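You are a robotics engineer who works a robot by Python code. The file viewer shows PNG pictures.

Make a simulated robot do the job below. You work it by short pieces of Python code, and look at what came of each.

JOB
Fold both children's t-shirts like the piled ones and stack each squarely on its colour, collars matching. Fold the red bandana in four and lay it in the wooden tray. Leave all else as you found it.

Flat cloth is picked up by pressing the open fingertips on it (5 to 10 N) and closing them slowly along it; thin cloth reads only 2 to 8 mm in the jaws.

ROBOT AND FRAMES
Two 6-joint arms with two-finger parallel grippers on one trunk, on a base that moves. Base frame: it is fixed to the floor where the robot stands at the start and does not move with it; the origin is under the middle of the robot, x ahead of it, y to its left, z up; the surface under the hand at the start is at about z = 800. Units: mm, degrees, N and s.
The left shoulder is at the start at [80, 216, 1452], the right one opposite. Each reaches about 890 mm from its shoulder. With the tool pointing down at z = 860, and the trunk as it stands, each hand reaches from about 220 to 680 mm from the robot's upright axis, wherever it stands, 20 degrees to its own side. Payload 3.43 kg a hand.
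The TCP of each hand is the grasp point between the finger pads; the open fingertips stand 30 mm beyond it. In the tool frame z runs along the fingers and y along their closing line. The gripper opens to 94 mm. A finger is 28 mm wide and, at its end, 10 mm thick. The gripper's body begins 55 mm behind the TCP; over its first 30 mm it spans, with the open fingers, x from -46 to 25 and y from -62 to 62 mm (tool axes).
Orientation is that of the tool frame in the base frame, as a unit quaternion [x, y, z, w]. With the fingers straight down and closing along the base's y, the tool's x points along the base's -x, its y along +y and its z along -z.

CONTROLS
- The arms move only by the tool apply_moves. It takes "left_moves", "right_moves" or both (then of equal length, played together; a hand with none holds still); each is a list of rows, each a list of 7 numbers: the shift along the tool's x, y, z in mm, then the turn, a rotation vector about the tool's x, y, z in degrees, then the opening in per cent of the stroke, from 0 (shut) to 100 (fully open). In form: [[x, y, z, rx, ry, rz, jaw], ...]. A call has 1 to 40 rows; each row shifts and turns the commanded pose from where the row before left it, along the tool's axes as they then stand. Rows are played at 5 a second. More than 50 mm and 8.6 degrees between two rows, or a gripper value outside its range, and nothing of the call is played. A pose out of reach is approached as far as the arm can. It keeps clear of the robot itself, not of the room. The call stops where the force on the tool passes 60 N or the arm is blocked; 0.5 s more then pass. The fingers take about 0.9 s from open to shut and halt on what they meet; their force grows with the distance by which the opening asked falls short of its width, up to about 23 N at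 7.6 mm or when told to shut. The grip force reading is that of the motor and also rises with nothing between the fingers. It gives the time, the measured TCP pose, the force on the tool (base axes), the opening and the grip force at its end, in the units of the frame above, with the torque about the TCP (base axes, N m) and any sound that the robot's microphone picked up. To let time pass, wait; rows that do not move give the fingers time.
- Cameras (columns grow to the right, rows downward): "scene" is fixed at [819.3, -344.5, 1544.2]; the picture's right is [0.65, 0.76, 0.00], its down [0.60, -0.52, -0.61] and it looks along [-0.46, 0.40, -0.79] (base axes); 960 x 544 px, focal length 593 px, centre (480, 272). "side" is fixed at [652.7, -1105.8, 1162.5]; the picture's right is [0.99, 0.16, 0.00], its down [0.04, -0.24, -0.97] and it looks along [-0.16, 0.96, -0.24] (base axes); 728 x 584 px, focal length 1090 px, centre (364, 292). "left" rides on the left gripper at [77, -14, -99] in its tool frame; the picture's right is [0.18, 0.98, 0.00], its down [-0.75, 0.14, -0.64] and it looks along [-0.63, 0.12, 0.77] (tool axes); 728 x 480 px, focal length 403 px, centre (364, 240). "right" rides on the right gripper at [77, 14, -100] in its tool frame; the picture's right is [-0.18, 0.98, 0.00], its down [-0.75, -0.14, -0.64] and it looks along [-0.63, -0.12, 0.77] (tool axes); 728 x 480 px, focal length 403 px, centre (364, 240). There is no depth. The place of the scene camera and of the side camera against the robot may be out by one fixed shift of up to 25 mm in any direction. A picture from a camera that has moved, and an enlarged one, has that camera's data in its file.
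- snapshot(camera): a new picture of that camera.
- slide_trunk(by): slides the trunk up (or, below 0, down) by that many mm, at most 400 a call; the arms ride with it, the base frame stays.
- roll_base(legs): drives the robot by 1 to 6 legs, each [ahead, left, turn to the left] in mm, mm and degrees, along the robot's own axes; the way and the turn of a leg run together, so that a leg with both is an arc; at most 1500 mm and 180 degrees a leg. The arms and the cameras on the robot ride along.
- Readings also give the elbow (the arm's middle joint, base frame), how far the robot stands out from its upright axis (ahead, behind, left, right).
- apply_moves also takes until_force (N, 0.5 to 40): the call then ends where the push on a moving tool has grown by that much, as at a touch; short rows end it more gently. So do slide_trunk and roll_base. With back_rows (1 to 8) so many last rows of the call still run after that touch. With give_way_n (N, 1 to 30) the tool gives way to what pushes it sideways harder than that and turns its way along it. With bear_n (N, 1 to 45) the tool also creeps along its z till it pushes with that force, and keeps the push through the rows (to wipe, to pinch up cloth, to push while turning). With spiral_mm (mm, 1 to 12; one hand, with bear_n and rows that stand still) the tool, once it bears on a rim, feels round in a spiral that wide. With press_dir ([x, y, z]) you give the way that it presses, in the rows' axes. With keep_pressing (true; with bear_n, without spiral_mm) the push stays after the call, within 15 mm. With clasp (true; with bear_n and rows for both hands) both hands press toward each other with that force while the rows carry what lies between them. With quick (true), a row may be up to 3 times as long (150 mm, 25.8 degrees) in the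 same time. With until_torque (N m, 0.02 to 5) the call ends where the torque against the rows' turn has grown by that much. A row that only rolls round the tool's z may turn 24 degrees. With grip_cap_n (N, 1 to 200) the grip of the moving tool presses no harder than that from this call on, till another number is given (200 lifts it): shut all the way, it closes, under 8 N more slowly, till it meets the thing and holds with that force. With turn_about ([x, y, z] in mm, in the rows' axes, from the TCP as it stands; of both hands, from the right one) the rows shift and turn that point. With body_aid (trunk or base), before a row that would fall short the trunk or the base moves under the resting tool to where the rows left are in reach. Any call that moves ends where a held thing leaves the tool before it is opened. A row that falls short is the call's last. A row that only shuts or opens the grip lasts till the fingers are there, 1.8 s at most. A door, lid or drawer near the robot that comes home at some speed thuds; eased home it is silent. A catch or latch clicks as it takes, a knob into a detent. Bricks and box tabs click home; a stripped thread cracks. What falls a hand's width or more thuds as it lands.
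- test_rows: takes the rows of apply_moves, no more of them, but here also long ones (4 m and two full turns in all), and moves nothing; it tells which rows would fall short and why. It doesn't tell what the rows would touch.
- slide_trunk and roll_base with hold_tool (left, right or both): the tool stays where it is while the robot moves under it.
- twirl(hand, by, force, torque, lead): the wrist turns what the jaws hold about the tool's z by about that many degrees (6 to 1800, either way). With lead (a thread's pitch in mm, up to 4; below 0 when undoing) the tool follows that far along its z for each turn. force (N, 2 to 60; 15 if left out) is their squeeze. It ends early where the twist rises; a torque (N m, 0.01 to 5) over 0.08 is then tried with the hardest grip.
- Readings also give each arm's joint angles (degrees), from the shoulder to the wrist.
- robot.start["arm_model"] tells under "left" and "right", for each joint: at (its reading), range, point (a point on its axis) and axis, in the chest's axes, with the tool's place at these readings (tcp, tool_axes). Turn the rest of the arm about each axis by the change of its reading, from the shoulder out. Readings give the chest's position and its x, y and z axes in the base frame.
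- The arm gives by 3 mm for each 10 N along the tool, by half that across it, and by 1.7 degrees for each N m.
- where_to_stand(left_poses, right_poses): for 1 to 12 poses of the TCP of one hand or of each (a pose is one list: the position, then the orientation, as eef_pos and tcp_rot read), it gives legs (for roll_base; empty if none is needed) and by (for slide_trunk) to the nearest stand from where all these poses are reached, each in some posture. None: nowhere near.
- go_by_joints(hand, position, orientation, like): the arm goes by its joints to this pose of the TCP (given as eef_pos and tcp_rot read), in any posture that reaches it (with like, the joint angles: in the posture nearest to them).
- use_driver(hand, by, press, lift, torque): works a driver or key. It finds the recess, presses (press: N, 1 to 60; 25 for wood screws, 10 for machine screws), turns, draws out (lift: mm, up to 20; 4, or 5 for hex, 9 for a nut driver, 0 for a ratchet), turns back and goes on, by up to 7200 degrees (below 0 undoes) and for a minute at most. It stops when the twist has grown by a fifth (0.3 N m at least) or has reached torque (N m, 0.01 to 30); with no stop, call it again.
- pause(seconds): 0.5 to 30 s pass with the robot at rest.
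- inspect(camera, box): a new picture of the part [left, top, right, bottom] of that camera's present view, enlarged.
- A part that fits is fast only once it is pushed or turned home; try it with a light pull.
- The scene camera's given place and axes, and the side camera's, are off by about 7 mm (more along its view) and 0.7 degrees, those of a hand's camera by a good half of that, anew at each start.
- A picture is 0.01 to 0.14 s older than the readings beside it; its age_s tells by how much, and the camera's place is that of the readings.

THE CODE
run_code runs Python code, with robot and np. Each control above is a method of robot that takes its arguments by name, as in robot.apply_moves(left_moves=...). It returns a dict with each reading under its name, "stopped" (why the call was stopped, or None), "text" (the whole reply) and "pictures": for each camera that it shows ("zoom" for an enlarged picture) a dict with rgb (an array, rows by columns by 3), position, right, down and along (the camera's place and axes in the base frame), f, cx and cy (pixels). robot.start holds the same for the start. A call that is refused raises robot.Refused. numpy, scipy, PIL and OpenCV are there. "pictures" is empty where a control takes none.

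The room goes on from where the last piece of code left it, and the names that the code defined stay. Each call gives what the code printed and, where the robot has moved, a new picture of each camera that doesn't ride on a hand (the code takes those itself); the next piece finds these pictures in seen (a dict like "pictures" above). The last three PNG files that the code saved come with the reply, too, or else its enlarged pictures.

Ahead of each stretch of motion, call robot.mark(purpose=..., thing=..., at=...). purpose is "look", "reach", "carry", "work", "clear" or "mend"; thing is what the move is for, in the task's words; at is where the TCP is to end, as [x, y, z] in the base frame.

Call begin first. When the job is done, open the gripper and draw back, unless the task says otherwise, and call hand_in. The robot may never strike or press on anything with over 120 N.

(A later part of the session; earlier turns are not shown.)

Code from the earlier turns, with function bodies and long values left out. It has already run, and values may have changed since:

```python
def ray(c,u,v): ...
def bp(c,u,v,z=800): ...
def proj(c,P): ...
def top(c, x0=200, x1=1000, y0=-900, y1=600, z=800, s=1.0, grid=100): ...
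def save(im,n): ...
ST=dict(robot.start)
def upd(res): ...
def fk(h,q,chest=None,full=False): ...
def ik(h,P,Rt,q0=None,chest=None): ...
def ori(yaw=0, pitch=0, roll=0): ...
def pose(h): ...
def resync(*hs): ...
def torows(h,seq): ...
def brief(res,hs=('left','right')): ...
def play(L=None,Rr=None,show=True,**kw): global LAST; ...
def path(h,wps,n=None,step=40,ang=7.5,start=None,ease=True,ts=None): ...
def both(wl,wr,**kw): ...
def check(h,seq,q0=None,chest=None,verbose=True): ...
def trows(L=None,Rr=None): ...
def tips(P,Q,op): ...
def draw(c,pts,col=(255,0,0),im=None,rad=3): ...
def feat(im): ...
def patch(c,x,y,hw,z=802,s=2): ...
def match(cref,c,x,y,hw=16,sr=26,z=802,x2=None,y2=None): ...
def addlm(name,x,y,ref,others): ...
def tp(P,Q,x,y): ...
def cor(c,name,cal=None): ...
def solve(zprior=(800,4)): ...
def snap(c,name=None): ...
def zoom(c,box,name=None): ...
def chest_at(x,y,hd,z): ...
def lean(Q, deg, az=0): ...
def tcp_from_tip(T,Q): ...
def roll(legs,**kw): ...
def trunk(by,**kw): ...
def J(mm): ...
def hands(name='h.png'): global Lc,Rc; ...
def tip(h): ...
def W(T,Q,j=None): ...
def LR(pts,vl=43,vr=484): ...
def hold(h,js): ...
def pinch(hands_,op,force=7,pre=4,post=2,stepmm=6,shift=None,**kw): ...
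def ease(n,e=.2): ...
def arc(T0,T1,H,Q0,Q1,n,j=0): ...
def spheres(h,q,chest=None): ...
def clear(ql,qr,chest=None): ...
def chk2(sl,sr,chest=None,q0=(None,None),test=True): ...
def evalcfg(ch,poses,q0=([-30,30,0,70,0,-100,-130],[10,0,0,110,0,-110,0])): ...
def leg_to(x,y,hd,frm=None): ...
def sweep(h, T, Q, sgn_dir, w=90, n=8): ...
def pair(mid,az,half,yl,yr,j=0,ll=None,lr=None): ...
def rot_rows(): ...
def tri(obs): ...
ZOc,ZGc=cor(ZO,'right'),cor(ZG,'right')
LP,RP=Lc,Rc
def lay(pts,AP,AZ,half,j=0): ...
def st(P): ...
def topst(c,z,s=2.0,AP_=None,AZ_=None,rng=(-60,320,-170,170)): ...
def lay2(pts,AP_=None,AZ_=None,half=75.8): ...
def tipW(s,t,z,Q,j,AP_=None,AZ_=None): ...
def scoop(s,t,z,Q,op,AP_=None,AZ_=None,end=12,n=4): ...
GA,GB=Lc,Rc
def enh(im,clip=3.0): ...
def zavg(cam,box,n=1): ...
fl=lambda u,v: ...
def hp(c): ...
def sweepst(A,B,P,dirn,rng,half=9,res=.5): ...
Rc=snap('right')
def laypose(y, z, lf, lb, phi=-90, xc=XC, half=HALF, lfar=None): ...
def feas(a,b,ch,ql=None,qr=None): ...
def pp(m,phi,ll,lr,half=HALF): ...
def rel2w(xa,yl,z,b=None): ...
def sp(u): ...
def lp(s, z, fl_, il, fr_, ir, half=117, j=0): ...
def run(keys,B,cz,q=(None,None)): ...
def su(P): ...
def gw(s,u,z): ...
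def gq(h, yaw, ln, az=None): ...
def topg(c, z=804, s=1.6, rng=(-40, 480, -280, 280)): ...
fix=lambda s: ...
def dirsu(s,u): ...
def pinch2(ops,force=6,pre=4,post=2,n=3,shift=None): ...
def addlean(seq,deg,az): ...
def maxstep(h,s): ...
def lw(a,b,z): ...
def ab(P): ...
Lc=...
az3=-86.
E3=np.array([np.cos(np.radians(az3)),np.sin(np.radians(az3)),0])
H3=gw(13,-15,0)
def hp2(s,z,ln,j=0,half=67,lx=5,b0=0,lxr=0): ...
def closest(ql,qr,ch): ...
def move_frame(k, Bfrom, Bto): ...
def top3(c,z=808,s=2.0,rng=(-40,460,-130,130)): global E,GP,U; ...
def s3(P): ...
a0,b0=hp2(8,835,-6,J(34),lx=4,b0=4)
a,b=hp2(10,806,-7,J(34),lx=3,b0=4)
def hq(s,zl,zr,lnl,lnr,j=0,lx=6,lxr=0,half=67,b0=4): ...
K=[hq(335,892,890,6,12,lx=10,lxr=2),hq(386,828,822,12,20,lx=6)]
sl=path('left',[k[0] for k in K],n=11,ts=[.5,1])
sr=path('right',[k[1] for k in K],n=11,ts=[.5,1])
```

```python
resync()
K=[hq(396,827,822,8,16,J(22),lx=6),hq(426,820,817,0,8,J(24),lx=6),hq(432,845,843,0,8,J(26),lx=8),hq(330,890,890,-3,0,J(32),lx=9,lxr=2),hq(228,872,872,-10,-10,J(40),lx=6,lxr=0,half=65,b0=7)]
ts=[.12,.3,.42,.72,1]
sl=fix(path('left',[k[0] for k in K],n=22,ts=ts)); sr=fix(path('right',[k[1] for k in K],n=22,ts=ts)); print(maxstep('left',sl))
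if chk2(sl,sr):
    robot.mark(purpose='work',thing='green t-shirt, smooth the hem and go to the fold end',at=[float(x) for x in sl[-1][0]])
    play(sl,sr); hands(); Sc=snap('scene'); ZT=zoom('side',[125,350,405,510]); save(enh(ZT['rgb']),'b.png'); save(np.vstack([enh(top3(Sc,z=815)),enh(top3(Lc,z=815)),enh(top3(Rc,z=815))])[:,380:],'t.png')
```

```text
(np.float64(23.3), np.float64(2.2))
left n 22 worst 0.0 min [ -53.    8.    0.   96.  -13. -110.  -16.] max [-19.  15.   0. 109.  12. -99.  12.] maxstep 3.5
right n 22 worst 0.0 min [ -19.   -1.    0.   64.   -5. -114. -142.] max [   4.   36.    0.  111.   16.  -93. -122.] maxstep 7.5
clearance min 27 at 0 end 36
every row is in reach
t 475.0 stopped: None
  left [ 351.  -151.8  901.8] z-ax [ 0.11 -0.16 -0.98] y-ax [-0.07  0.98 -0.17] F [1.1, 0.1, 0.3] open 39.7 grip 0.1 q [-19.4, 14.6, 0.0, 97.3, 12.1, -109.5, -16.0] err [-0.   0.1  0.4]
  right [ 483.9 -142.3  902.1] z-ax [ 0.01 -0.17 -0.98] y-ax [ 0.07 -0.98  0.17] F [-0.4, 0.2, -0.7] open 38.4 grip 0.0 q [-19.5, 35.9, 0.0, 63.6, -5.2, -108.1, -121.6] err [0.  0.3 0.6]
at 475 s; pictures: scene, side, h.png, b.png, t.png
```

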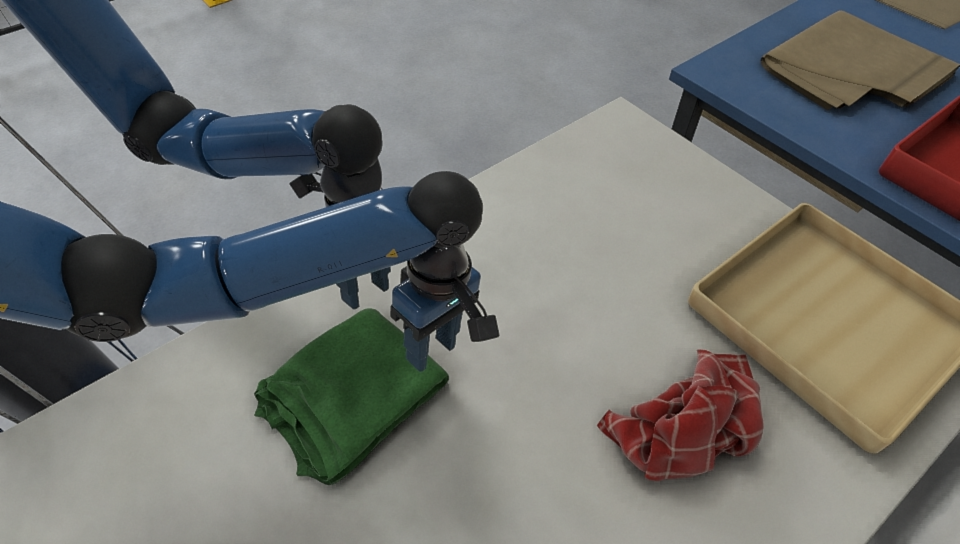

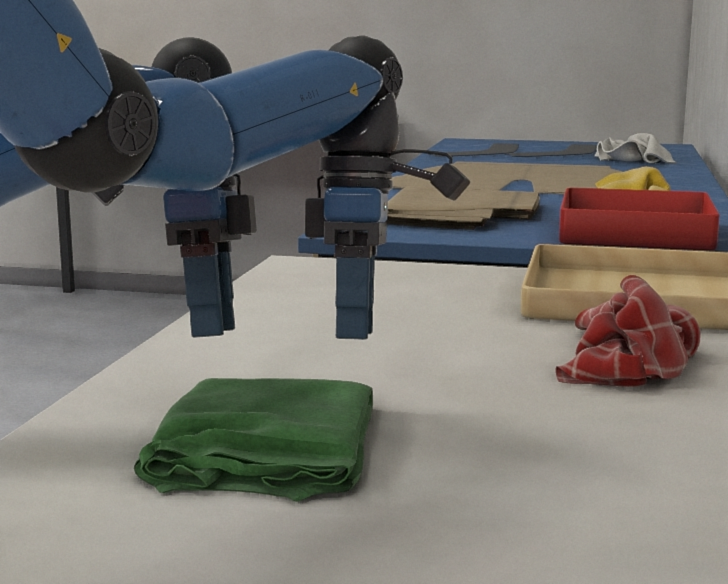

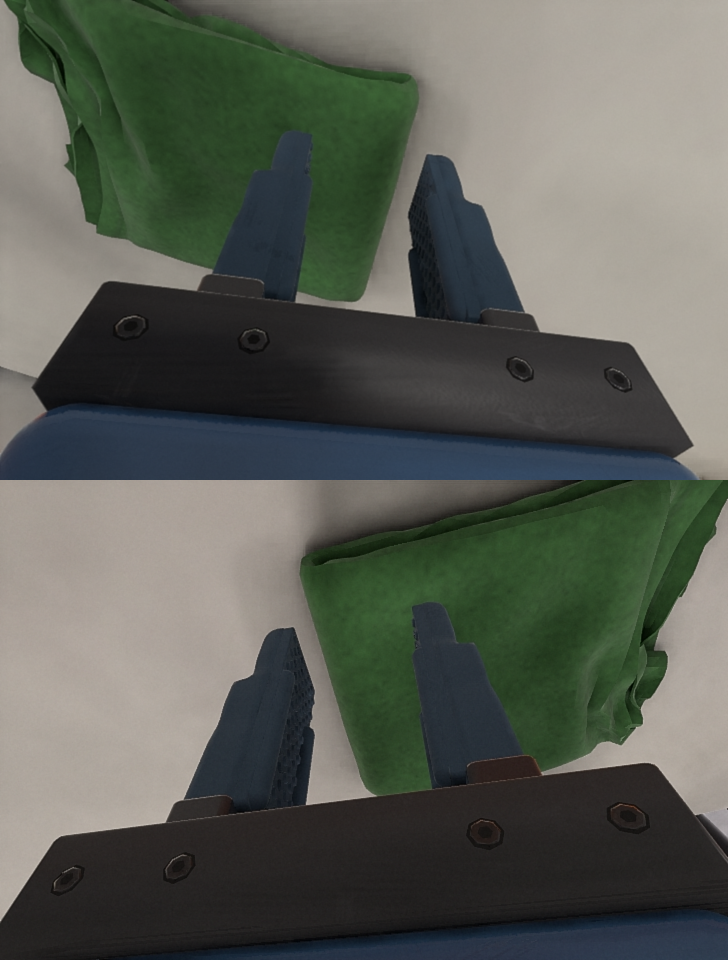

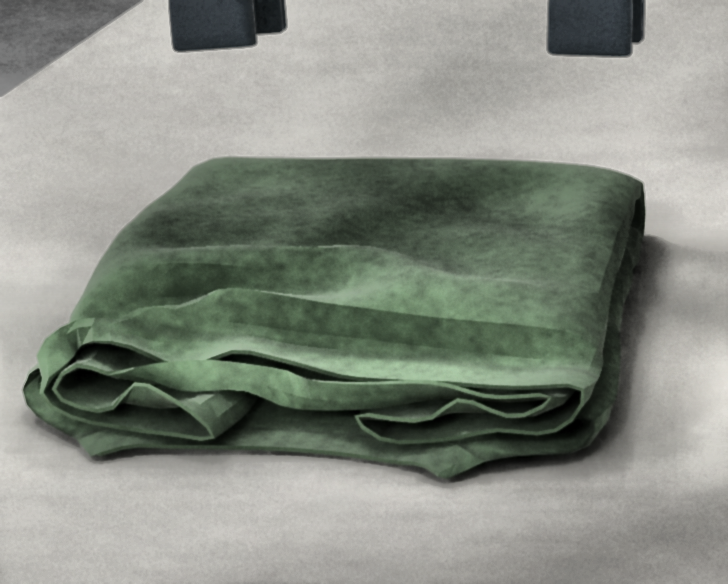

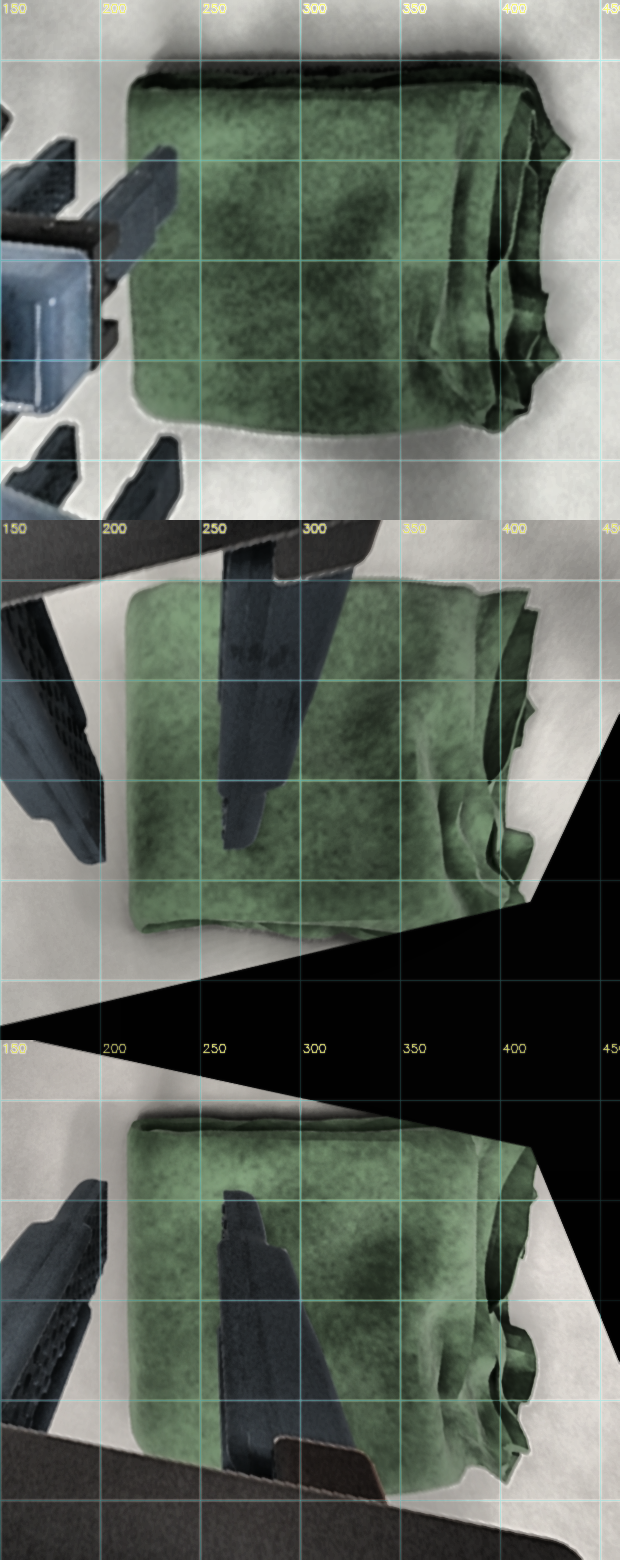

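```python
resync()
a0,b0=hp2(226,836,-14,J(35),half=65,lx=4,b0=8); a,b=hp2(228.5,808.5,-15,J(34),half=65,lx=3,b0=8)
sl=path('left',[a0,a],n=7,ts=[.55,1]); sr=path('right',[b0,b],n=7,ts=[.55,1])
sl+=scoop(228.5,8-65,808.5,a[1],34,H3,az3); sr+=scoop(228.5,8+65,808.5,b[1],34,H3,az3)
if chk2(sl,sr):
    robot.mark(purpose='reach',thing='green t-shirt, fold end',at=[float(x) for x in sl[-1][0]])
    play(sl,sr); print(s3(tip('left')),s3(tip('right'))); hands(); ZT=zoom('side',[125,330,405,510]); save(enh(ZT['rgb']),'b.png')
```

```text
left n 14 worst 0.0 min [ -19.   15.    0.   83.   12. -109.  -19.] max [ -18.   16.    0.   96.   15. -102.  -16.] maxstep 2.9
right n 14 worst 0.0 min [ -20.   36.    0.   40.   -7. -107. -121.] max [ -20.   42.    0.   62.   -5.  -95. -119.] maxstep 4.7
clearance min 28 at 11 end 28
every row is in reach
t 478.6 stopped: None
  left [ 354.5 -159.8  841.4] z-ax [ 0.08 -0.25 -0.96] y-ax [-0.07  0.96 -0.26] F [1.6, 2.1, 4.2] open 7.0 grip 20.0 q [-18.8, 15.2, 0.0, 84.8, 15.6, -101.9, -18.1] err [0.3 0.5 1.1]
  right [ 485.7 -151.8  839.9] z-ax [ 0.02 -0.26 -0.97] y-ax [ 0.07 -0.96  0.26] F [-1.0, 0.3, 0.5] open 9.0 grip 9.6 q [-19.7, 38.6, 0.0, 46.8, -7.3, -98.4, -120.3] err [ 0.3 -0.7 -0.4]
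[239. -56. 812.] [240.  73. 811.]
at 479 s; pictures: scene, side, h.png, b.png
```

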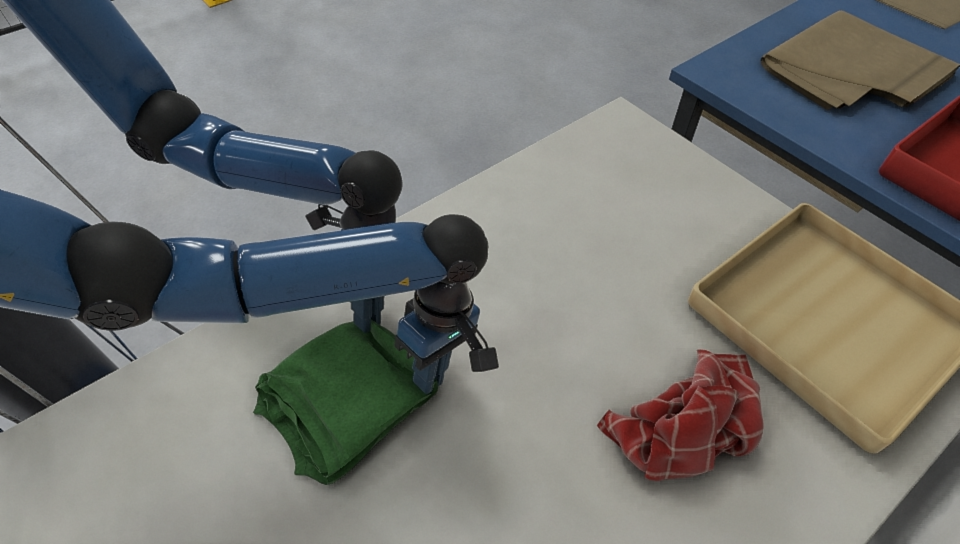

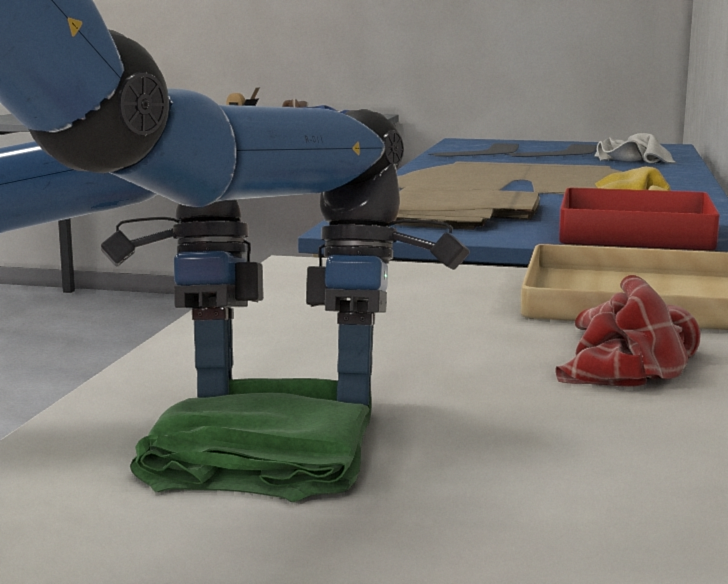

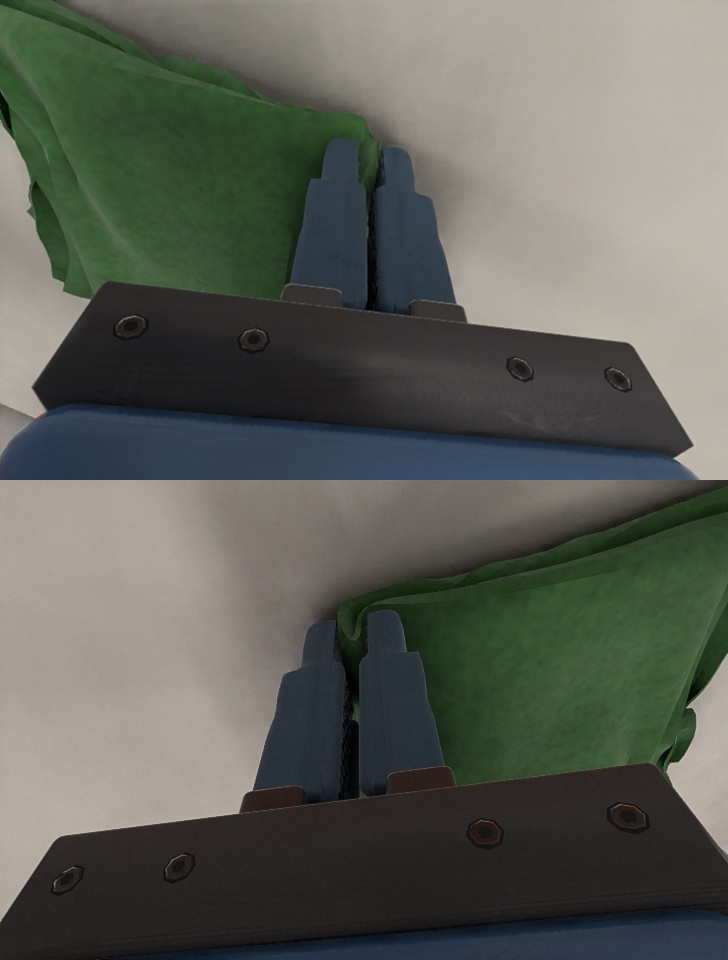

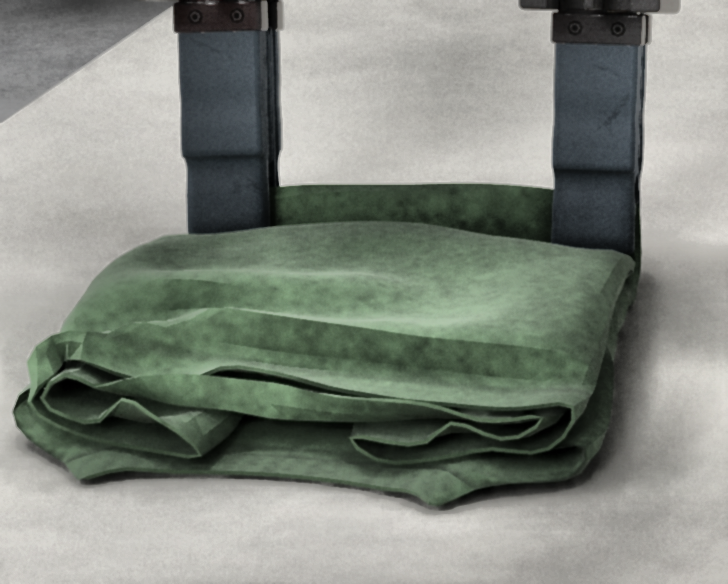

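```python
resync()
Bn=ST['robot x, y, heading']; HG=65
def gp(m,phi,ln,j=0,half=HG,az=None,dl=0):
    u=np.array([np.cos(np.radians(phi+90)),np.sin(np.radians(phi+90)),0]); m=np.array(m,float); az=phi if az is None else az
    return W(m+u*half,lean(ori(phi-90),ln+dl,az),j),W(m-u*half,lean(ori(phi+90),ln,az),j)
k1=hp2(275,868,-8,0,half=65,lx=7,b0=8,lxr=3); k2=hp2(305,950,6,0,half=65,lx=15,b0=8,lxr=10)
k3=gp(rel2w(520,-50,1005),Bn[2]+42,25,az=Bn[2]+12); k4=gp(rel2w(545,-30,1022),Bn[2]+15,30,az=Bn[2]+10)
K=[k1,k2,k3,k4]; ts=[.22,.48,.7,1]
sl=path('left',[k[0] for k in K],n=20,ts=ts); sr=path('right',[k[1] for k in K],n=20,ts=ts); print(maxstep('left',sl),maxstep('right',sr))
print([round(np.linalg.norm((a[0]+30*a[1].apply([0,0,1]))-(b[0]+30*b[1].apply([0,0,1])))) for a,b in zip(sl,sr)])
ok=chk2(sl,sr)
ch=chest_at(40,-775,-5,1450)
for m,ln in [((835,-830,1075),38),((740,-846,950),36),((660,-860,868),33)]:
    a,b=gp(m,10,ln); print([np.round(x) for x in feas(a,b,ch,np.array([0,20,0,90,0,-90,-80.]),np.array([0,20,0,90,0,-90,-100.]))])
if ok:
    robot.mark(purpose='carry',thing='green t-shirt, to its pile',at=[660.,-795.,895.])
    r=play(sl,sr); hands()
```

```text
(np.float64(21.4), np.float64(4.9)) (np.float64(20.5), np.float64(4.9))
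[130, 130, 130, 130, 130, 130, 130, 130, 130, 130, 131, 131, 130, 130, 129, 129, 129, 129, 130, 130]
left n 20 worst 5.9 min [ -39.   10.    0.   86.  -21. -115.  -56.] max [ -19.   17.    0.  120.   15. -102.   -6.] maxstep 6.3
right n 20 worst 0.2 min [ -20.   16.    0.   50.   -7. -115. -127.] max [ -14.   37.    0.  120.   -1. -100.  -91.] maxstep 8.8
clearance min 25 at 15 end 26
left hand would fall short: row 12 (row 12: joint 5 at its end (1 is at the shoulder); short by 22.0 mm and 4.0 degrees; another posture of the arm reaches the last pose; with body_aid the robot looks for a place from which the rows are in reach)
[np.float64(0.0), np.float64(0.0), np.float64(26.0), array([-17.,  42.,   0.,  64., -20., -74., -58.]), array([-12.,  47.,   0.,  55.,   2., -64., -93.])]
[np.float64(0.0), np.float64(0.0), np.float64(26.0), array([-23.,  26.,   0.,  70., -23., -68., -49.]), array([-12.,  27.,   0.,  69.,   2., -60., -94.])]
[np.float64(0.0), np.float64(0.0), np.float64(26.0), array([-28.,  17.,   0.,  70., -24., -64., -41.]), array([-11.,  15.,   0.,  73.,   2., -56., -94.])]
at 479 s; pictures: scene, side
```

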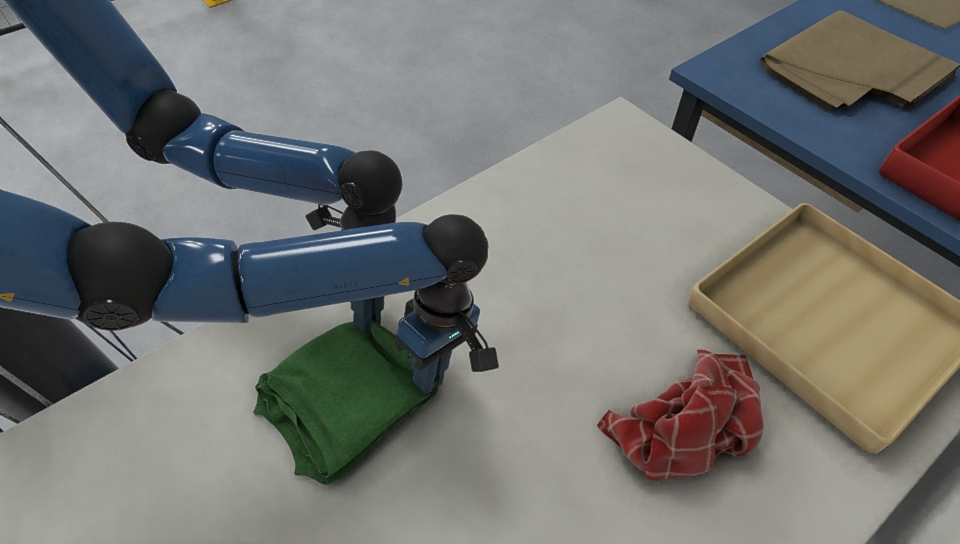

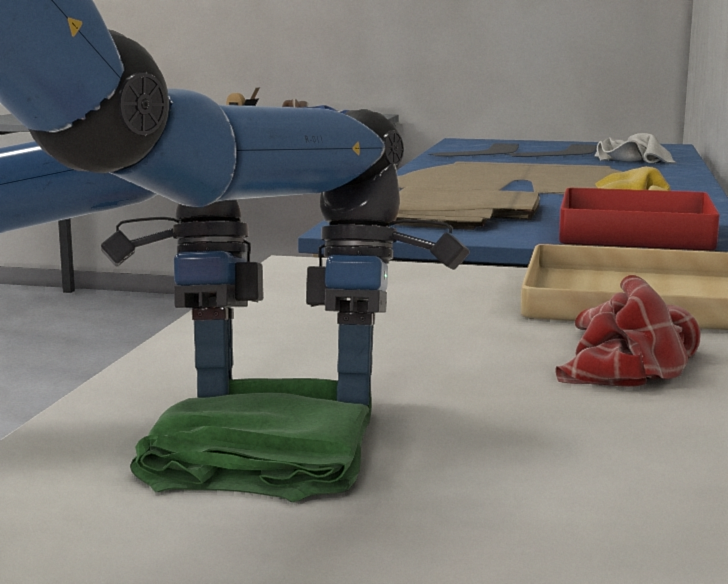

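```python
k2=hp2(305,950,10,0,half=65,lx=15,b0=8,lxr=12)
k3=gp(rel2w(525,-50,1005),Bn[2]+42,28,az=Bn[2]+12,dl=2); k4=gp(rel2w(545,-30,1022),Bn[2]+15,33,az=Bn[2]+12)
K=[k1,k2,k3,k4]
sl=path('left',[k[0] for k in K],n=22,ts=ts); sr=path('right',[k[1] for k in K],n=22,ts=ts)
if chk2(sl,sr):
    robot.mark(purpose='carry',thing='green t-shirt, to its pile',at=[660.,-795.,895.])
    r=play(sl,sr); hands()
```

```text
left n 22 worst 0.0 min [ -41.   10.    0.   86.  -25. -114.  -55.] max [ -19.   16.    0.  120.   15. -102.   -6.] maxstep 5.6
right n 22 worst 0.0 min [ -20.   14.    0.   50.   -7. -112. -127.] max [ -14.   37.    0.  121.   -1. -100.  -91.] maxstep 8.1
clearance min 23 at 11 end 26
every row is in reach
t 483.5 stopped: None
  left [ 373.2 -129.4 1045.2] z-ax [ 0.3   0.45 -0.84] y-ax [0.43 0.72 0.54] F [1.4, -2.1, -1.5] open 6.4 grip 18.1 q [-32.6, 16.0, 0.0, 118.4, -24.0, -108.4, -55.6] err [ 1.  -0.5 -2. ]
  right [ 483.  -195.1 1046.9] z-ax [ 0.3   0.45 -0.84] y-ax [-0.42 -0.73 -0.54] F [-0.8, 0.3, -2.1] open 8.0 grip 7.9 q [-15.6, 14.2, 0.0, 121.5, -2.2, -102.8, -90.7] err [-0.9  0.4 -0.3]
at 484 s; pictures: scene, side, h.png
```

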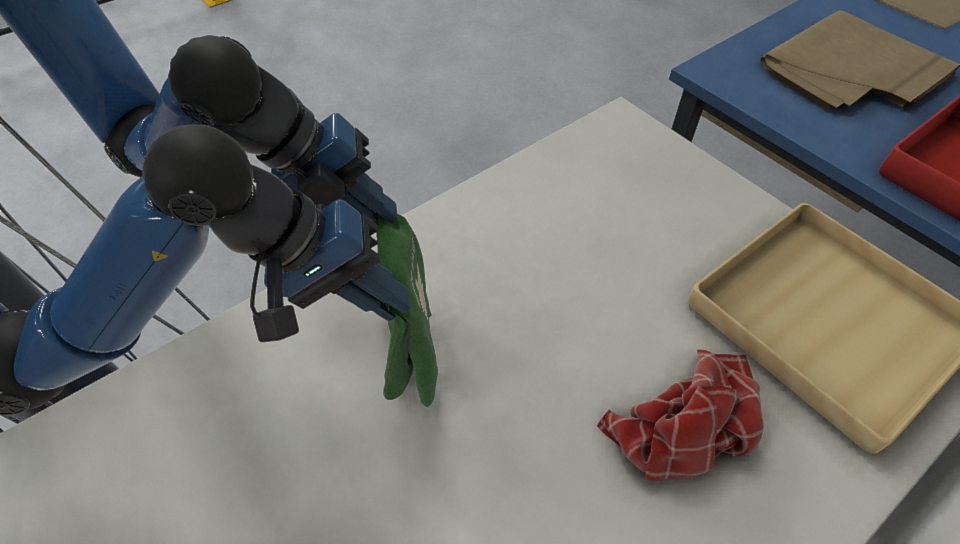

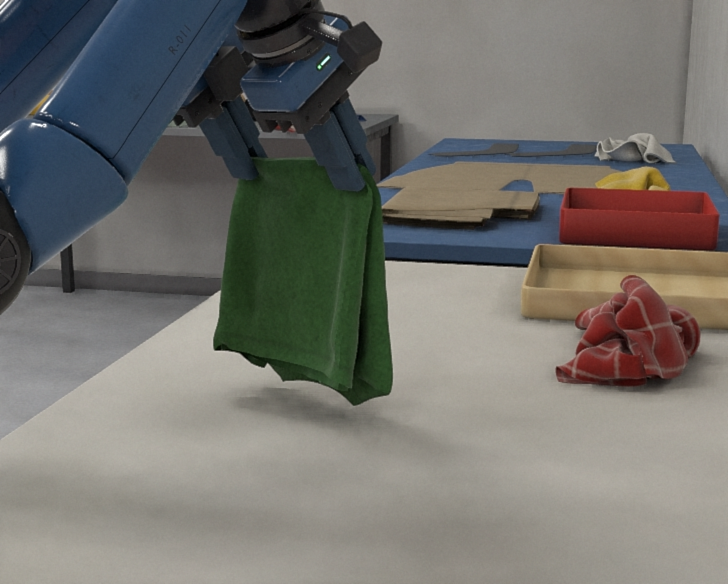

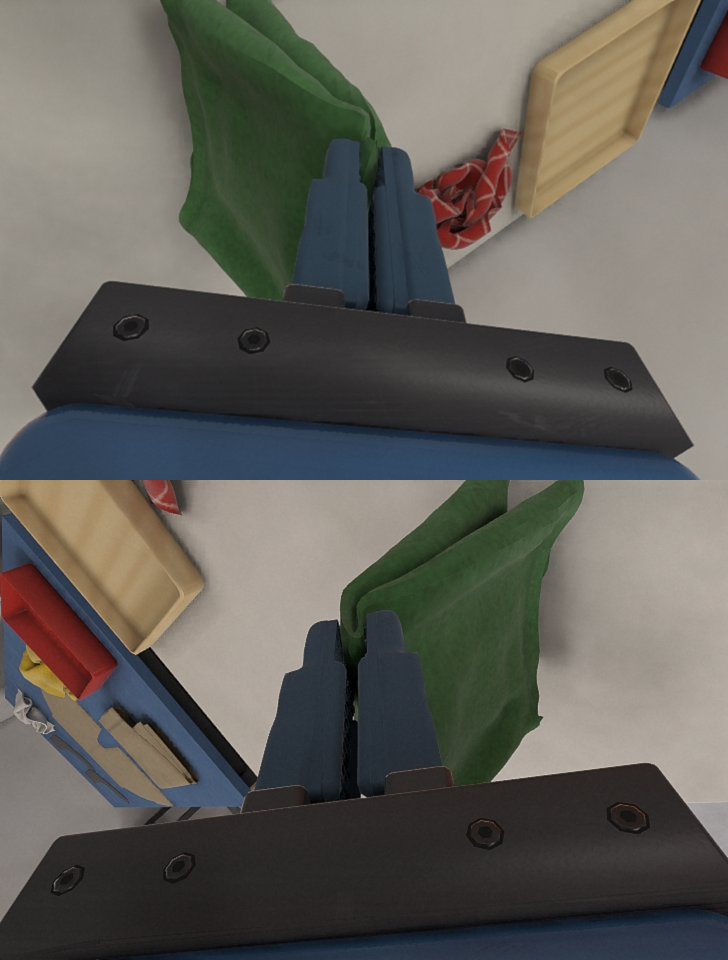

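```python
trunk(92)
roll([leg_to(35,-770,-5)])
print(tip('left'),tip('right'),ST['left_opening'],ST['right_opening']); hands(); PL,PR=Lc,Rc
save(np.hstack([top(PL,560,920,-1040,-700,z=858,s=2,grid=50),top(PR,560,920,-1040,-700,z=858,s=2,grid=50)]),'a.png')
```

```text
None [25.3, -511.2, 1451.9] [373.3, -129.8, 1136.9] [483.2, -195.3, 1138.3]
stopped in leg 1: the robot was blocked (the scanner: something stands in the base's way); the commanded pose is now the measured one [36.7, -537.3, 39.5] [36.1, -534.3, 1451.9]
[ 424.25134888 -169.5216638  1112.19843036] [ 528.59139732 -244.19190593 1113.60794241] 6.4 8.0
at 489 s; pictures: scene, side, h.png, a.png
```

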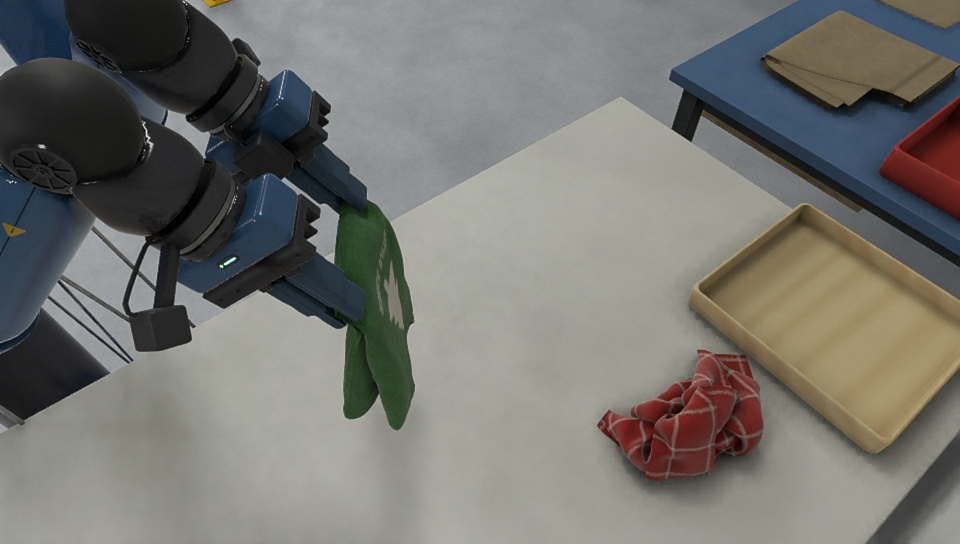

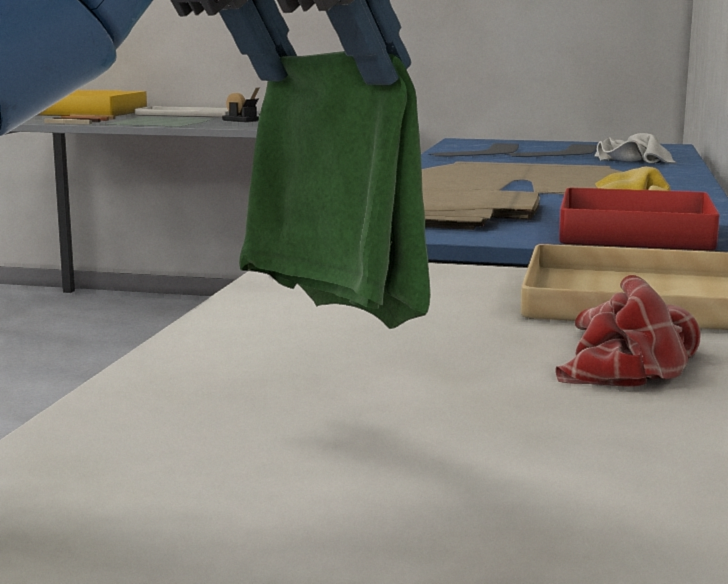

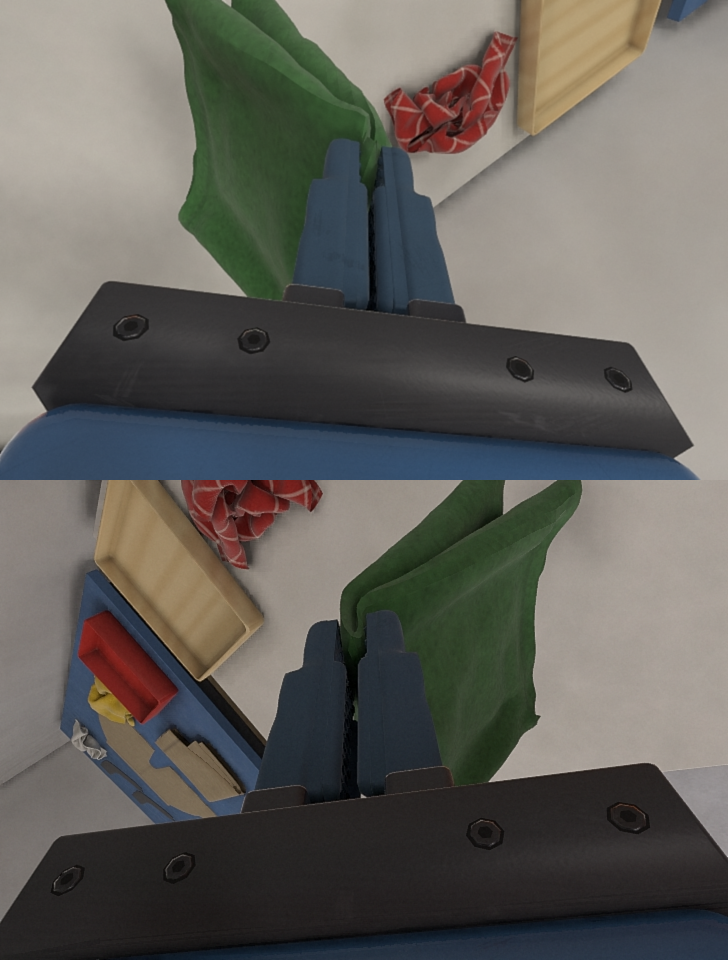

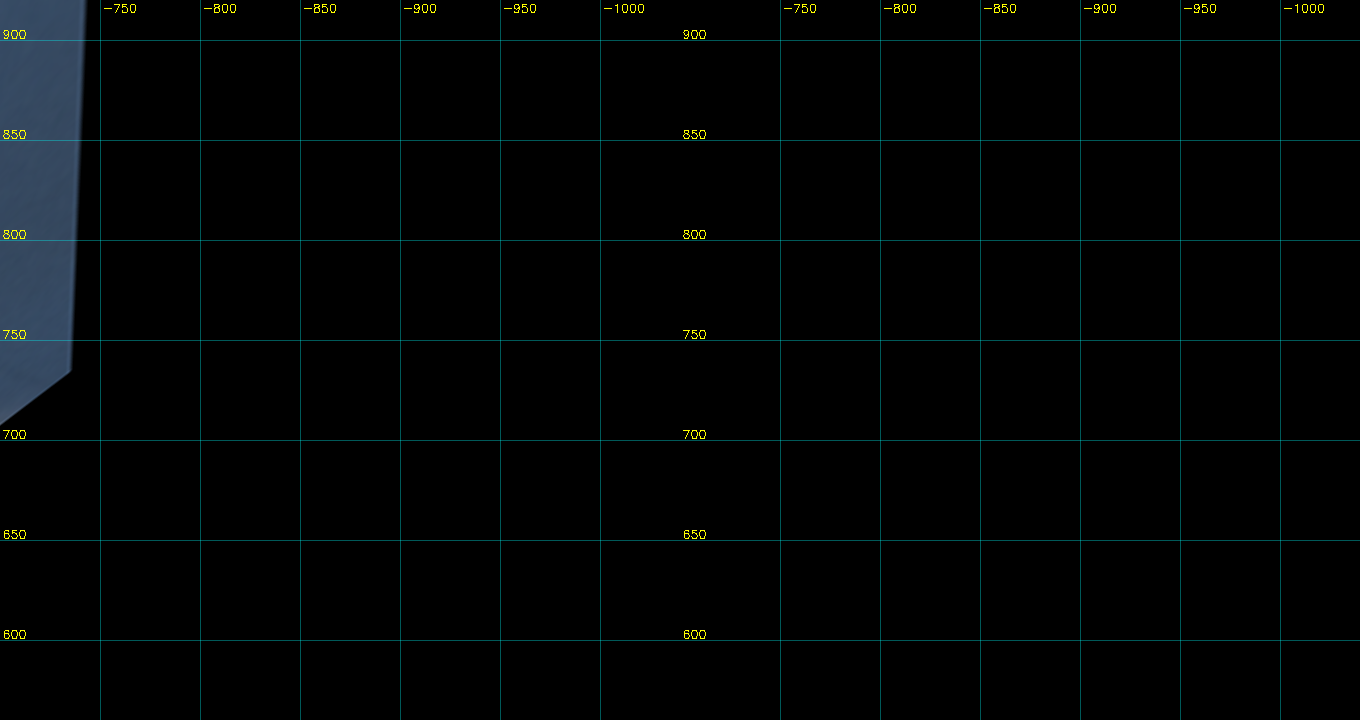

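```python
print(ST['text'][-400:])
m=(-35,-630,22)
roll([leg_to(*m),leg_to(-18,-770,-5,frm=m)])
print(tip('left'),tip('right'),ST['left_opening'],ST['right_opening']); hands(); PL,PR=Lc,Rc
save(np.hstack([top(PL,560,920,-1040,-700,z=858,s=2,grid=50),top(PR,560,920,-1040,-700,z=858,s=2,grid=50)]),'a.png')
```

```text
nk travel left (down, up): [-784.0, 56.0]
robot x, y, heading: [36.7, -537.3, 39.5]
stands out: [580.0, 380.0, 370.0, 370.0]
chest position: [36.1, -534.3, 1451.9]
chest axes: [[0.7715, 0.6362, -0.0002], [-0.6362, 0.7715, 0.0], [0.0002, 0.0001, 1.0]]
stops so far: 1
stopped in leg 1: the robot was blocked (the scanner: something stands in the base's way); the commanded pose is now the measured one
None [-18.3, -767.5, -5.1] [-18.5, -769.8, 1451.9]
[ 514.13470237 -779.18016137 1112.31489075] [ 536.79403388 -905.49472343 1113.52596312] 6.4 8.0
at 492 s; pictures: scene, side, h.png, a.png
```

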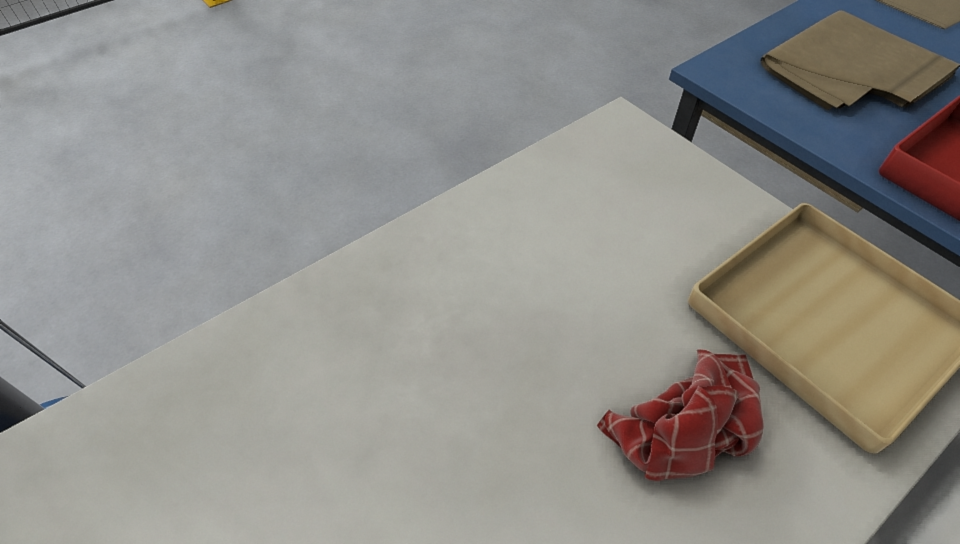

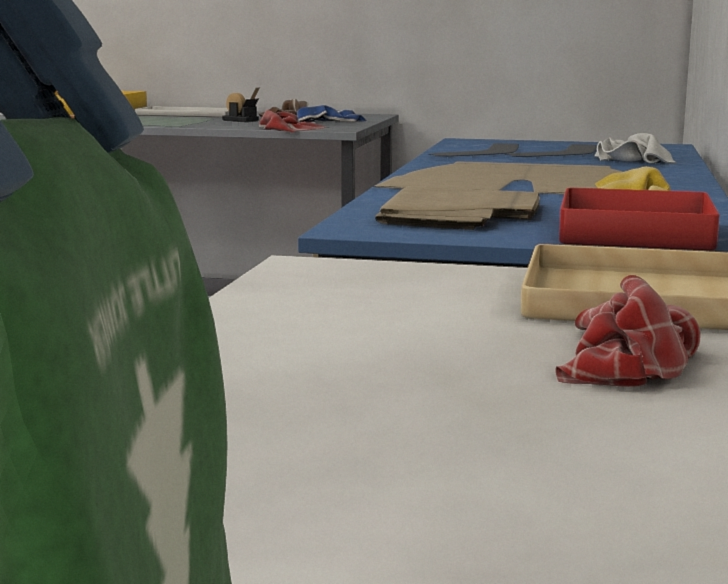

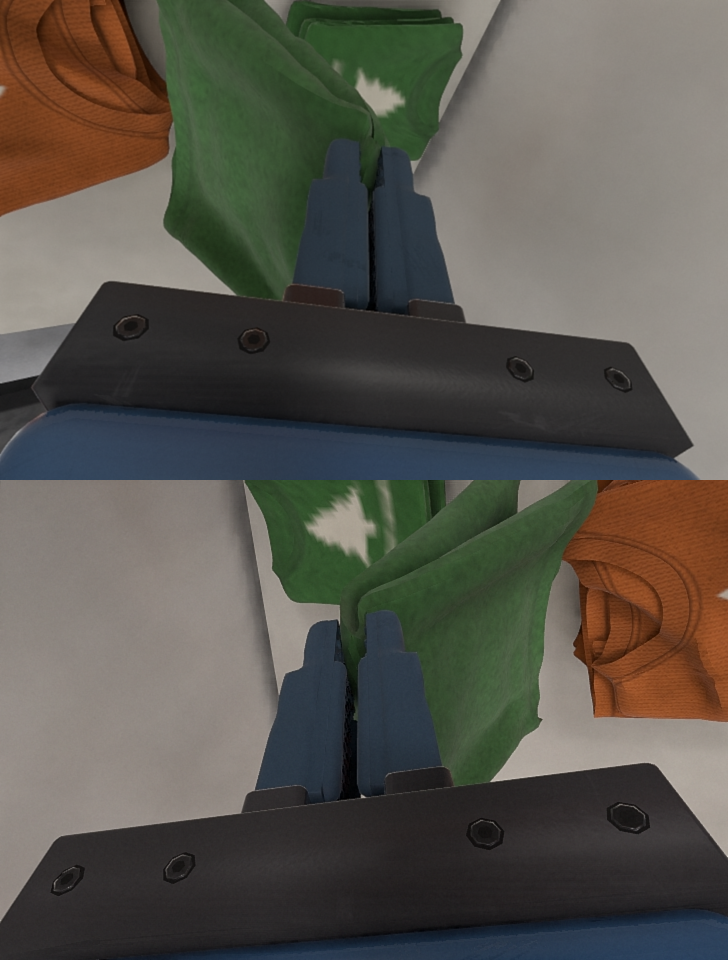

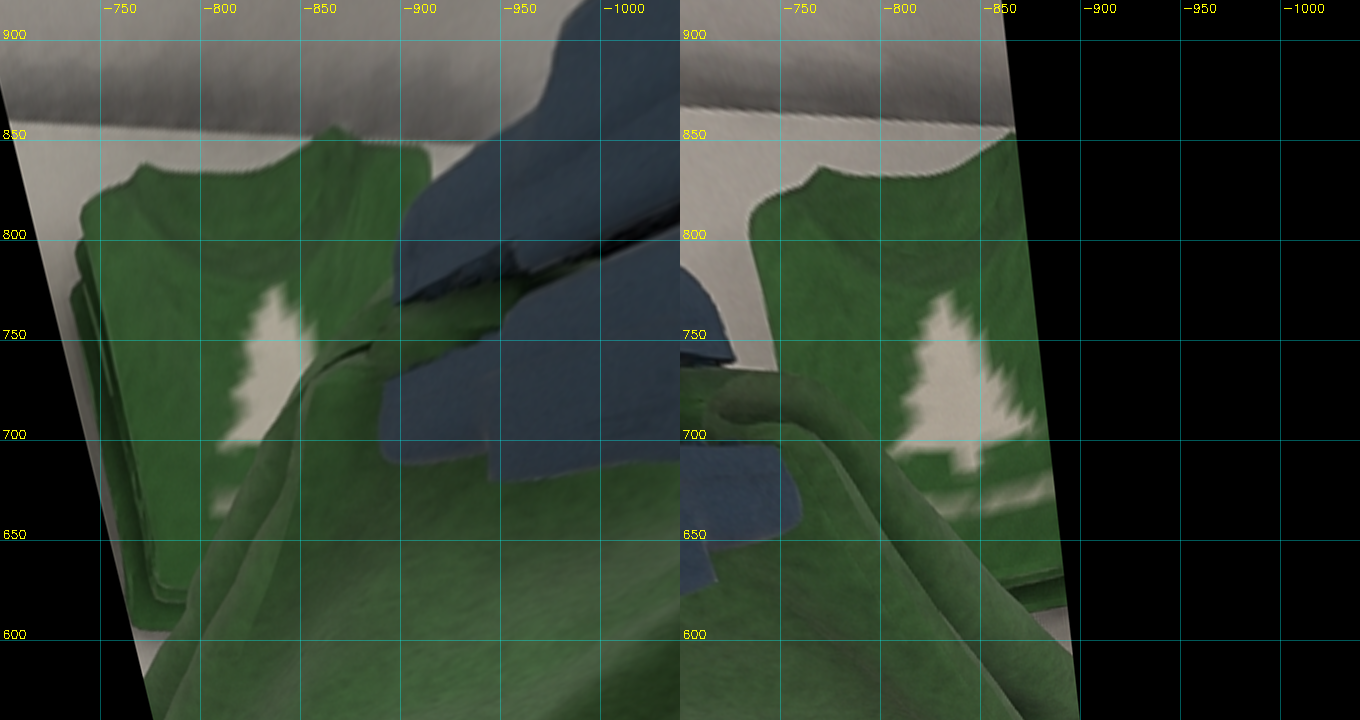

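```python
def tp(x,y,z=858): return np.array([x,y,z],float)
def two(c1,p1,c2,p2): return tri([(c1,proj(c1,tp(*p1))),(c2,proj(c2,tp(*p2)))])
px=lambda u,v,off=0:(920-v/2,-700-(u-off)/2)
print('treetop',two(PL,px(279,283),PR,px(947,291,680)))
print('tree left',two(PL,px(218,451),PR,px(887,456,680)))
print('neckL',two(PL,px(143,163),PR,px(821,167,680)))
print('neckR',two(PL,px(335,127),PR,px(1012,132,680)))
print('cornerL',two(PL,px(82,210),PR,px(751,215,680)))
print('fold corner L',two(PL,px(158,586),ZGc,px(157,590)))
for n_,c in (('LP',LP),('RP',RP),('GB',GB)): pass
save(np.hstack([top(c,560,920,-1040,-700,z=858,s=1.4,grid=50) for c in (LP,RP,GB)]),'a.png')
```

```text
treetop (array([ 768.9, -836.5,  866.1]), array([1.1, 1.1]))
tree left (array([ 688.1, -807. ,  865.4]), array([0.6, 0.6]))
neckL (array([ 835.7, -771.1,  859.6]), array([0.6, 0.6]))
neckR (array([ 852.9, -866.4,  860. ]), array([0.7, 0.7]))
cornerL (array([ 806. , -740.4,  865.5]), array([0.5, 0.5]))
fold corner L (array([ 625.2, -778.1,  859.8]), array([0.8, 0.8]))
at 492 s; pictures: a.png
```

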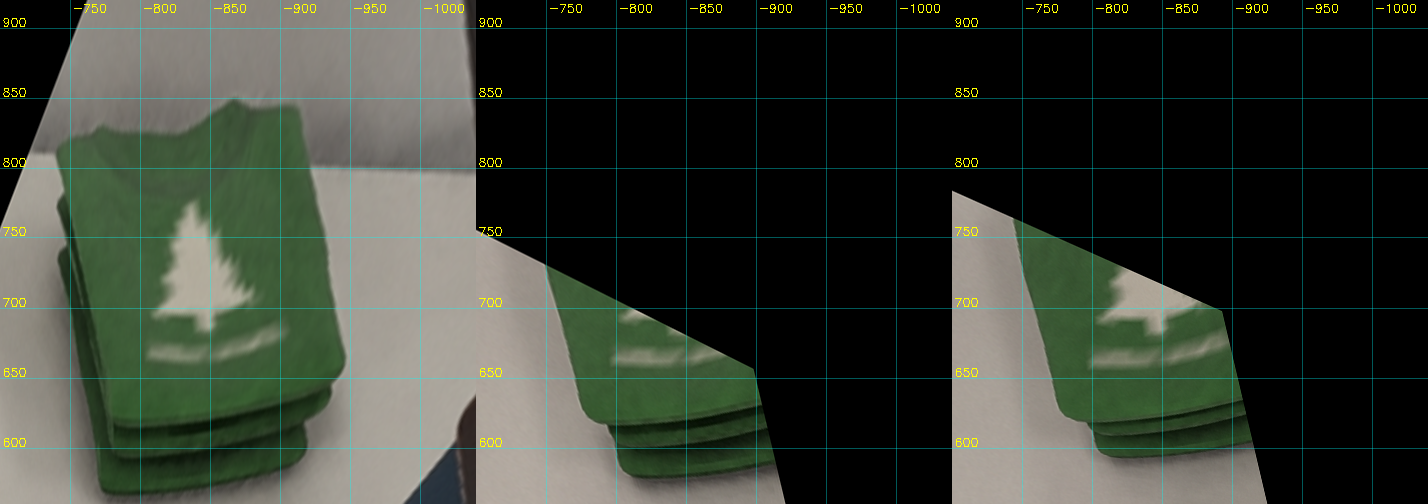

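```python
resync()
GP0=np.array([637,-860,0.]); GAZ=10.5; GD=np.array([np.cos(np.radians(GAZ)),np.sin(np.radians(GAZ)),0]); GN=np.array([-GD[1],GD[0],0])
def gs(P): P=np.array(P)-GP0; return np.round([P@GD,P@GN,P[2]],0)
def gk(s,z,ln,j=0,t=-1,phi=GAZ-0.5): return gp(GP0+GD*s+GN*t+[0,0,z],phi,ln,j)
K=[gk(60,1108,35),gk(200,1080,36)]
sl=path('left',[k[0] for k in K],n=14); sr=path('right',[k[1] for k in K],n=14); print(maxstep('left',sl))
if chk2(sl,sr):
    robot.mark(purpose='carry',thing='green t-shirt, onto its pile',at=[float(x) for x in gk(25,872,33)[0][0]])
    play(sl,sr); hands()
```

```text
(np.float64(25.5), np.float64(0.3))
left n 14 worst 0.0 min [ -32.   17.    0.   33.  -24. -108.  -58.] max [-15.  59.   0. 117. -19. -61. -55.] maxstep 11.4
right n 14 worst 9.3 min [ -15.   15.    0.   12.   -2. -102.  -95.] max [-10.  69.   0. 120.   3. -44. -91.] maxstep 28.0
clearance min 22 at 0 end 26
right hand would fall short: row 14 (row 14: the arm is stretched; short by 8.0 mm and 0.0 degrees; the last pose is in reach with the trunk moved by -50.0 mm; with body_aid the robot looks for a place from which the rows are in reach)
at 494 s; pictures: scene, side
```

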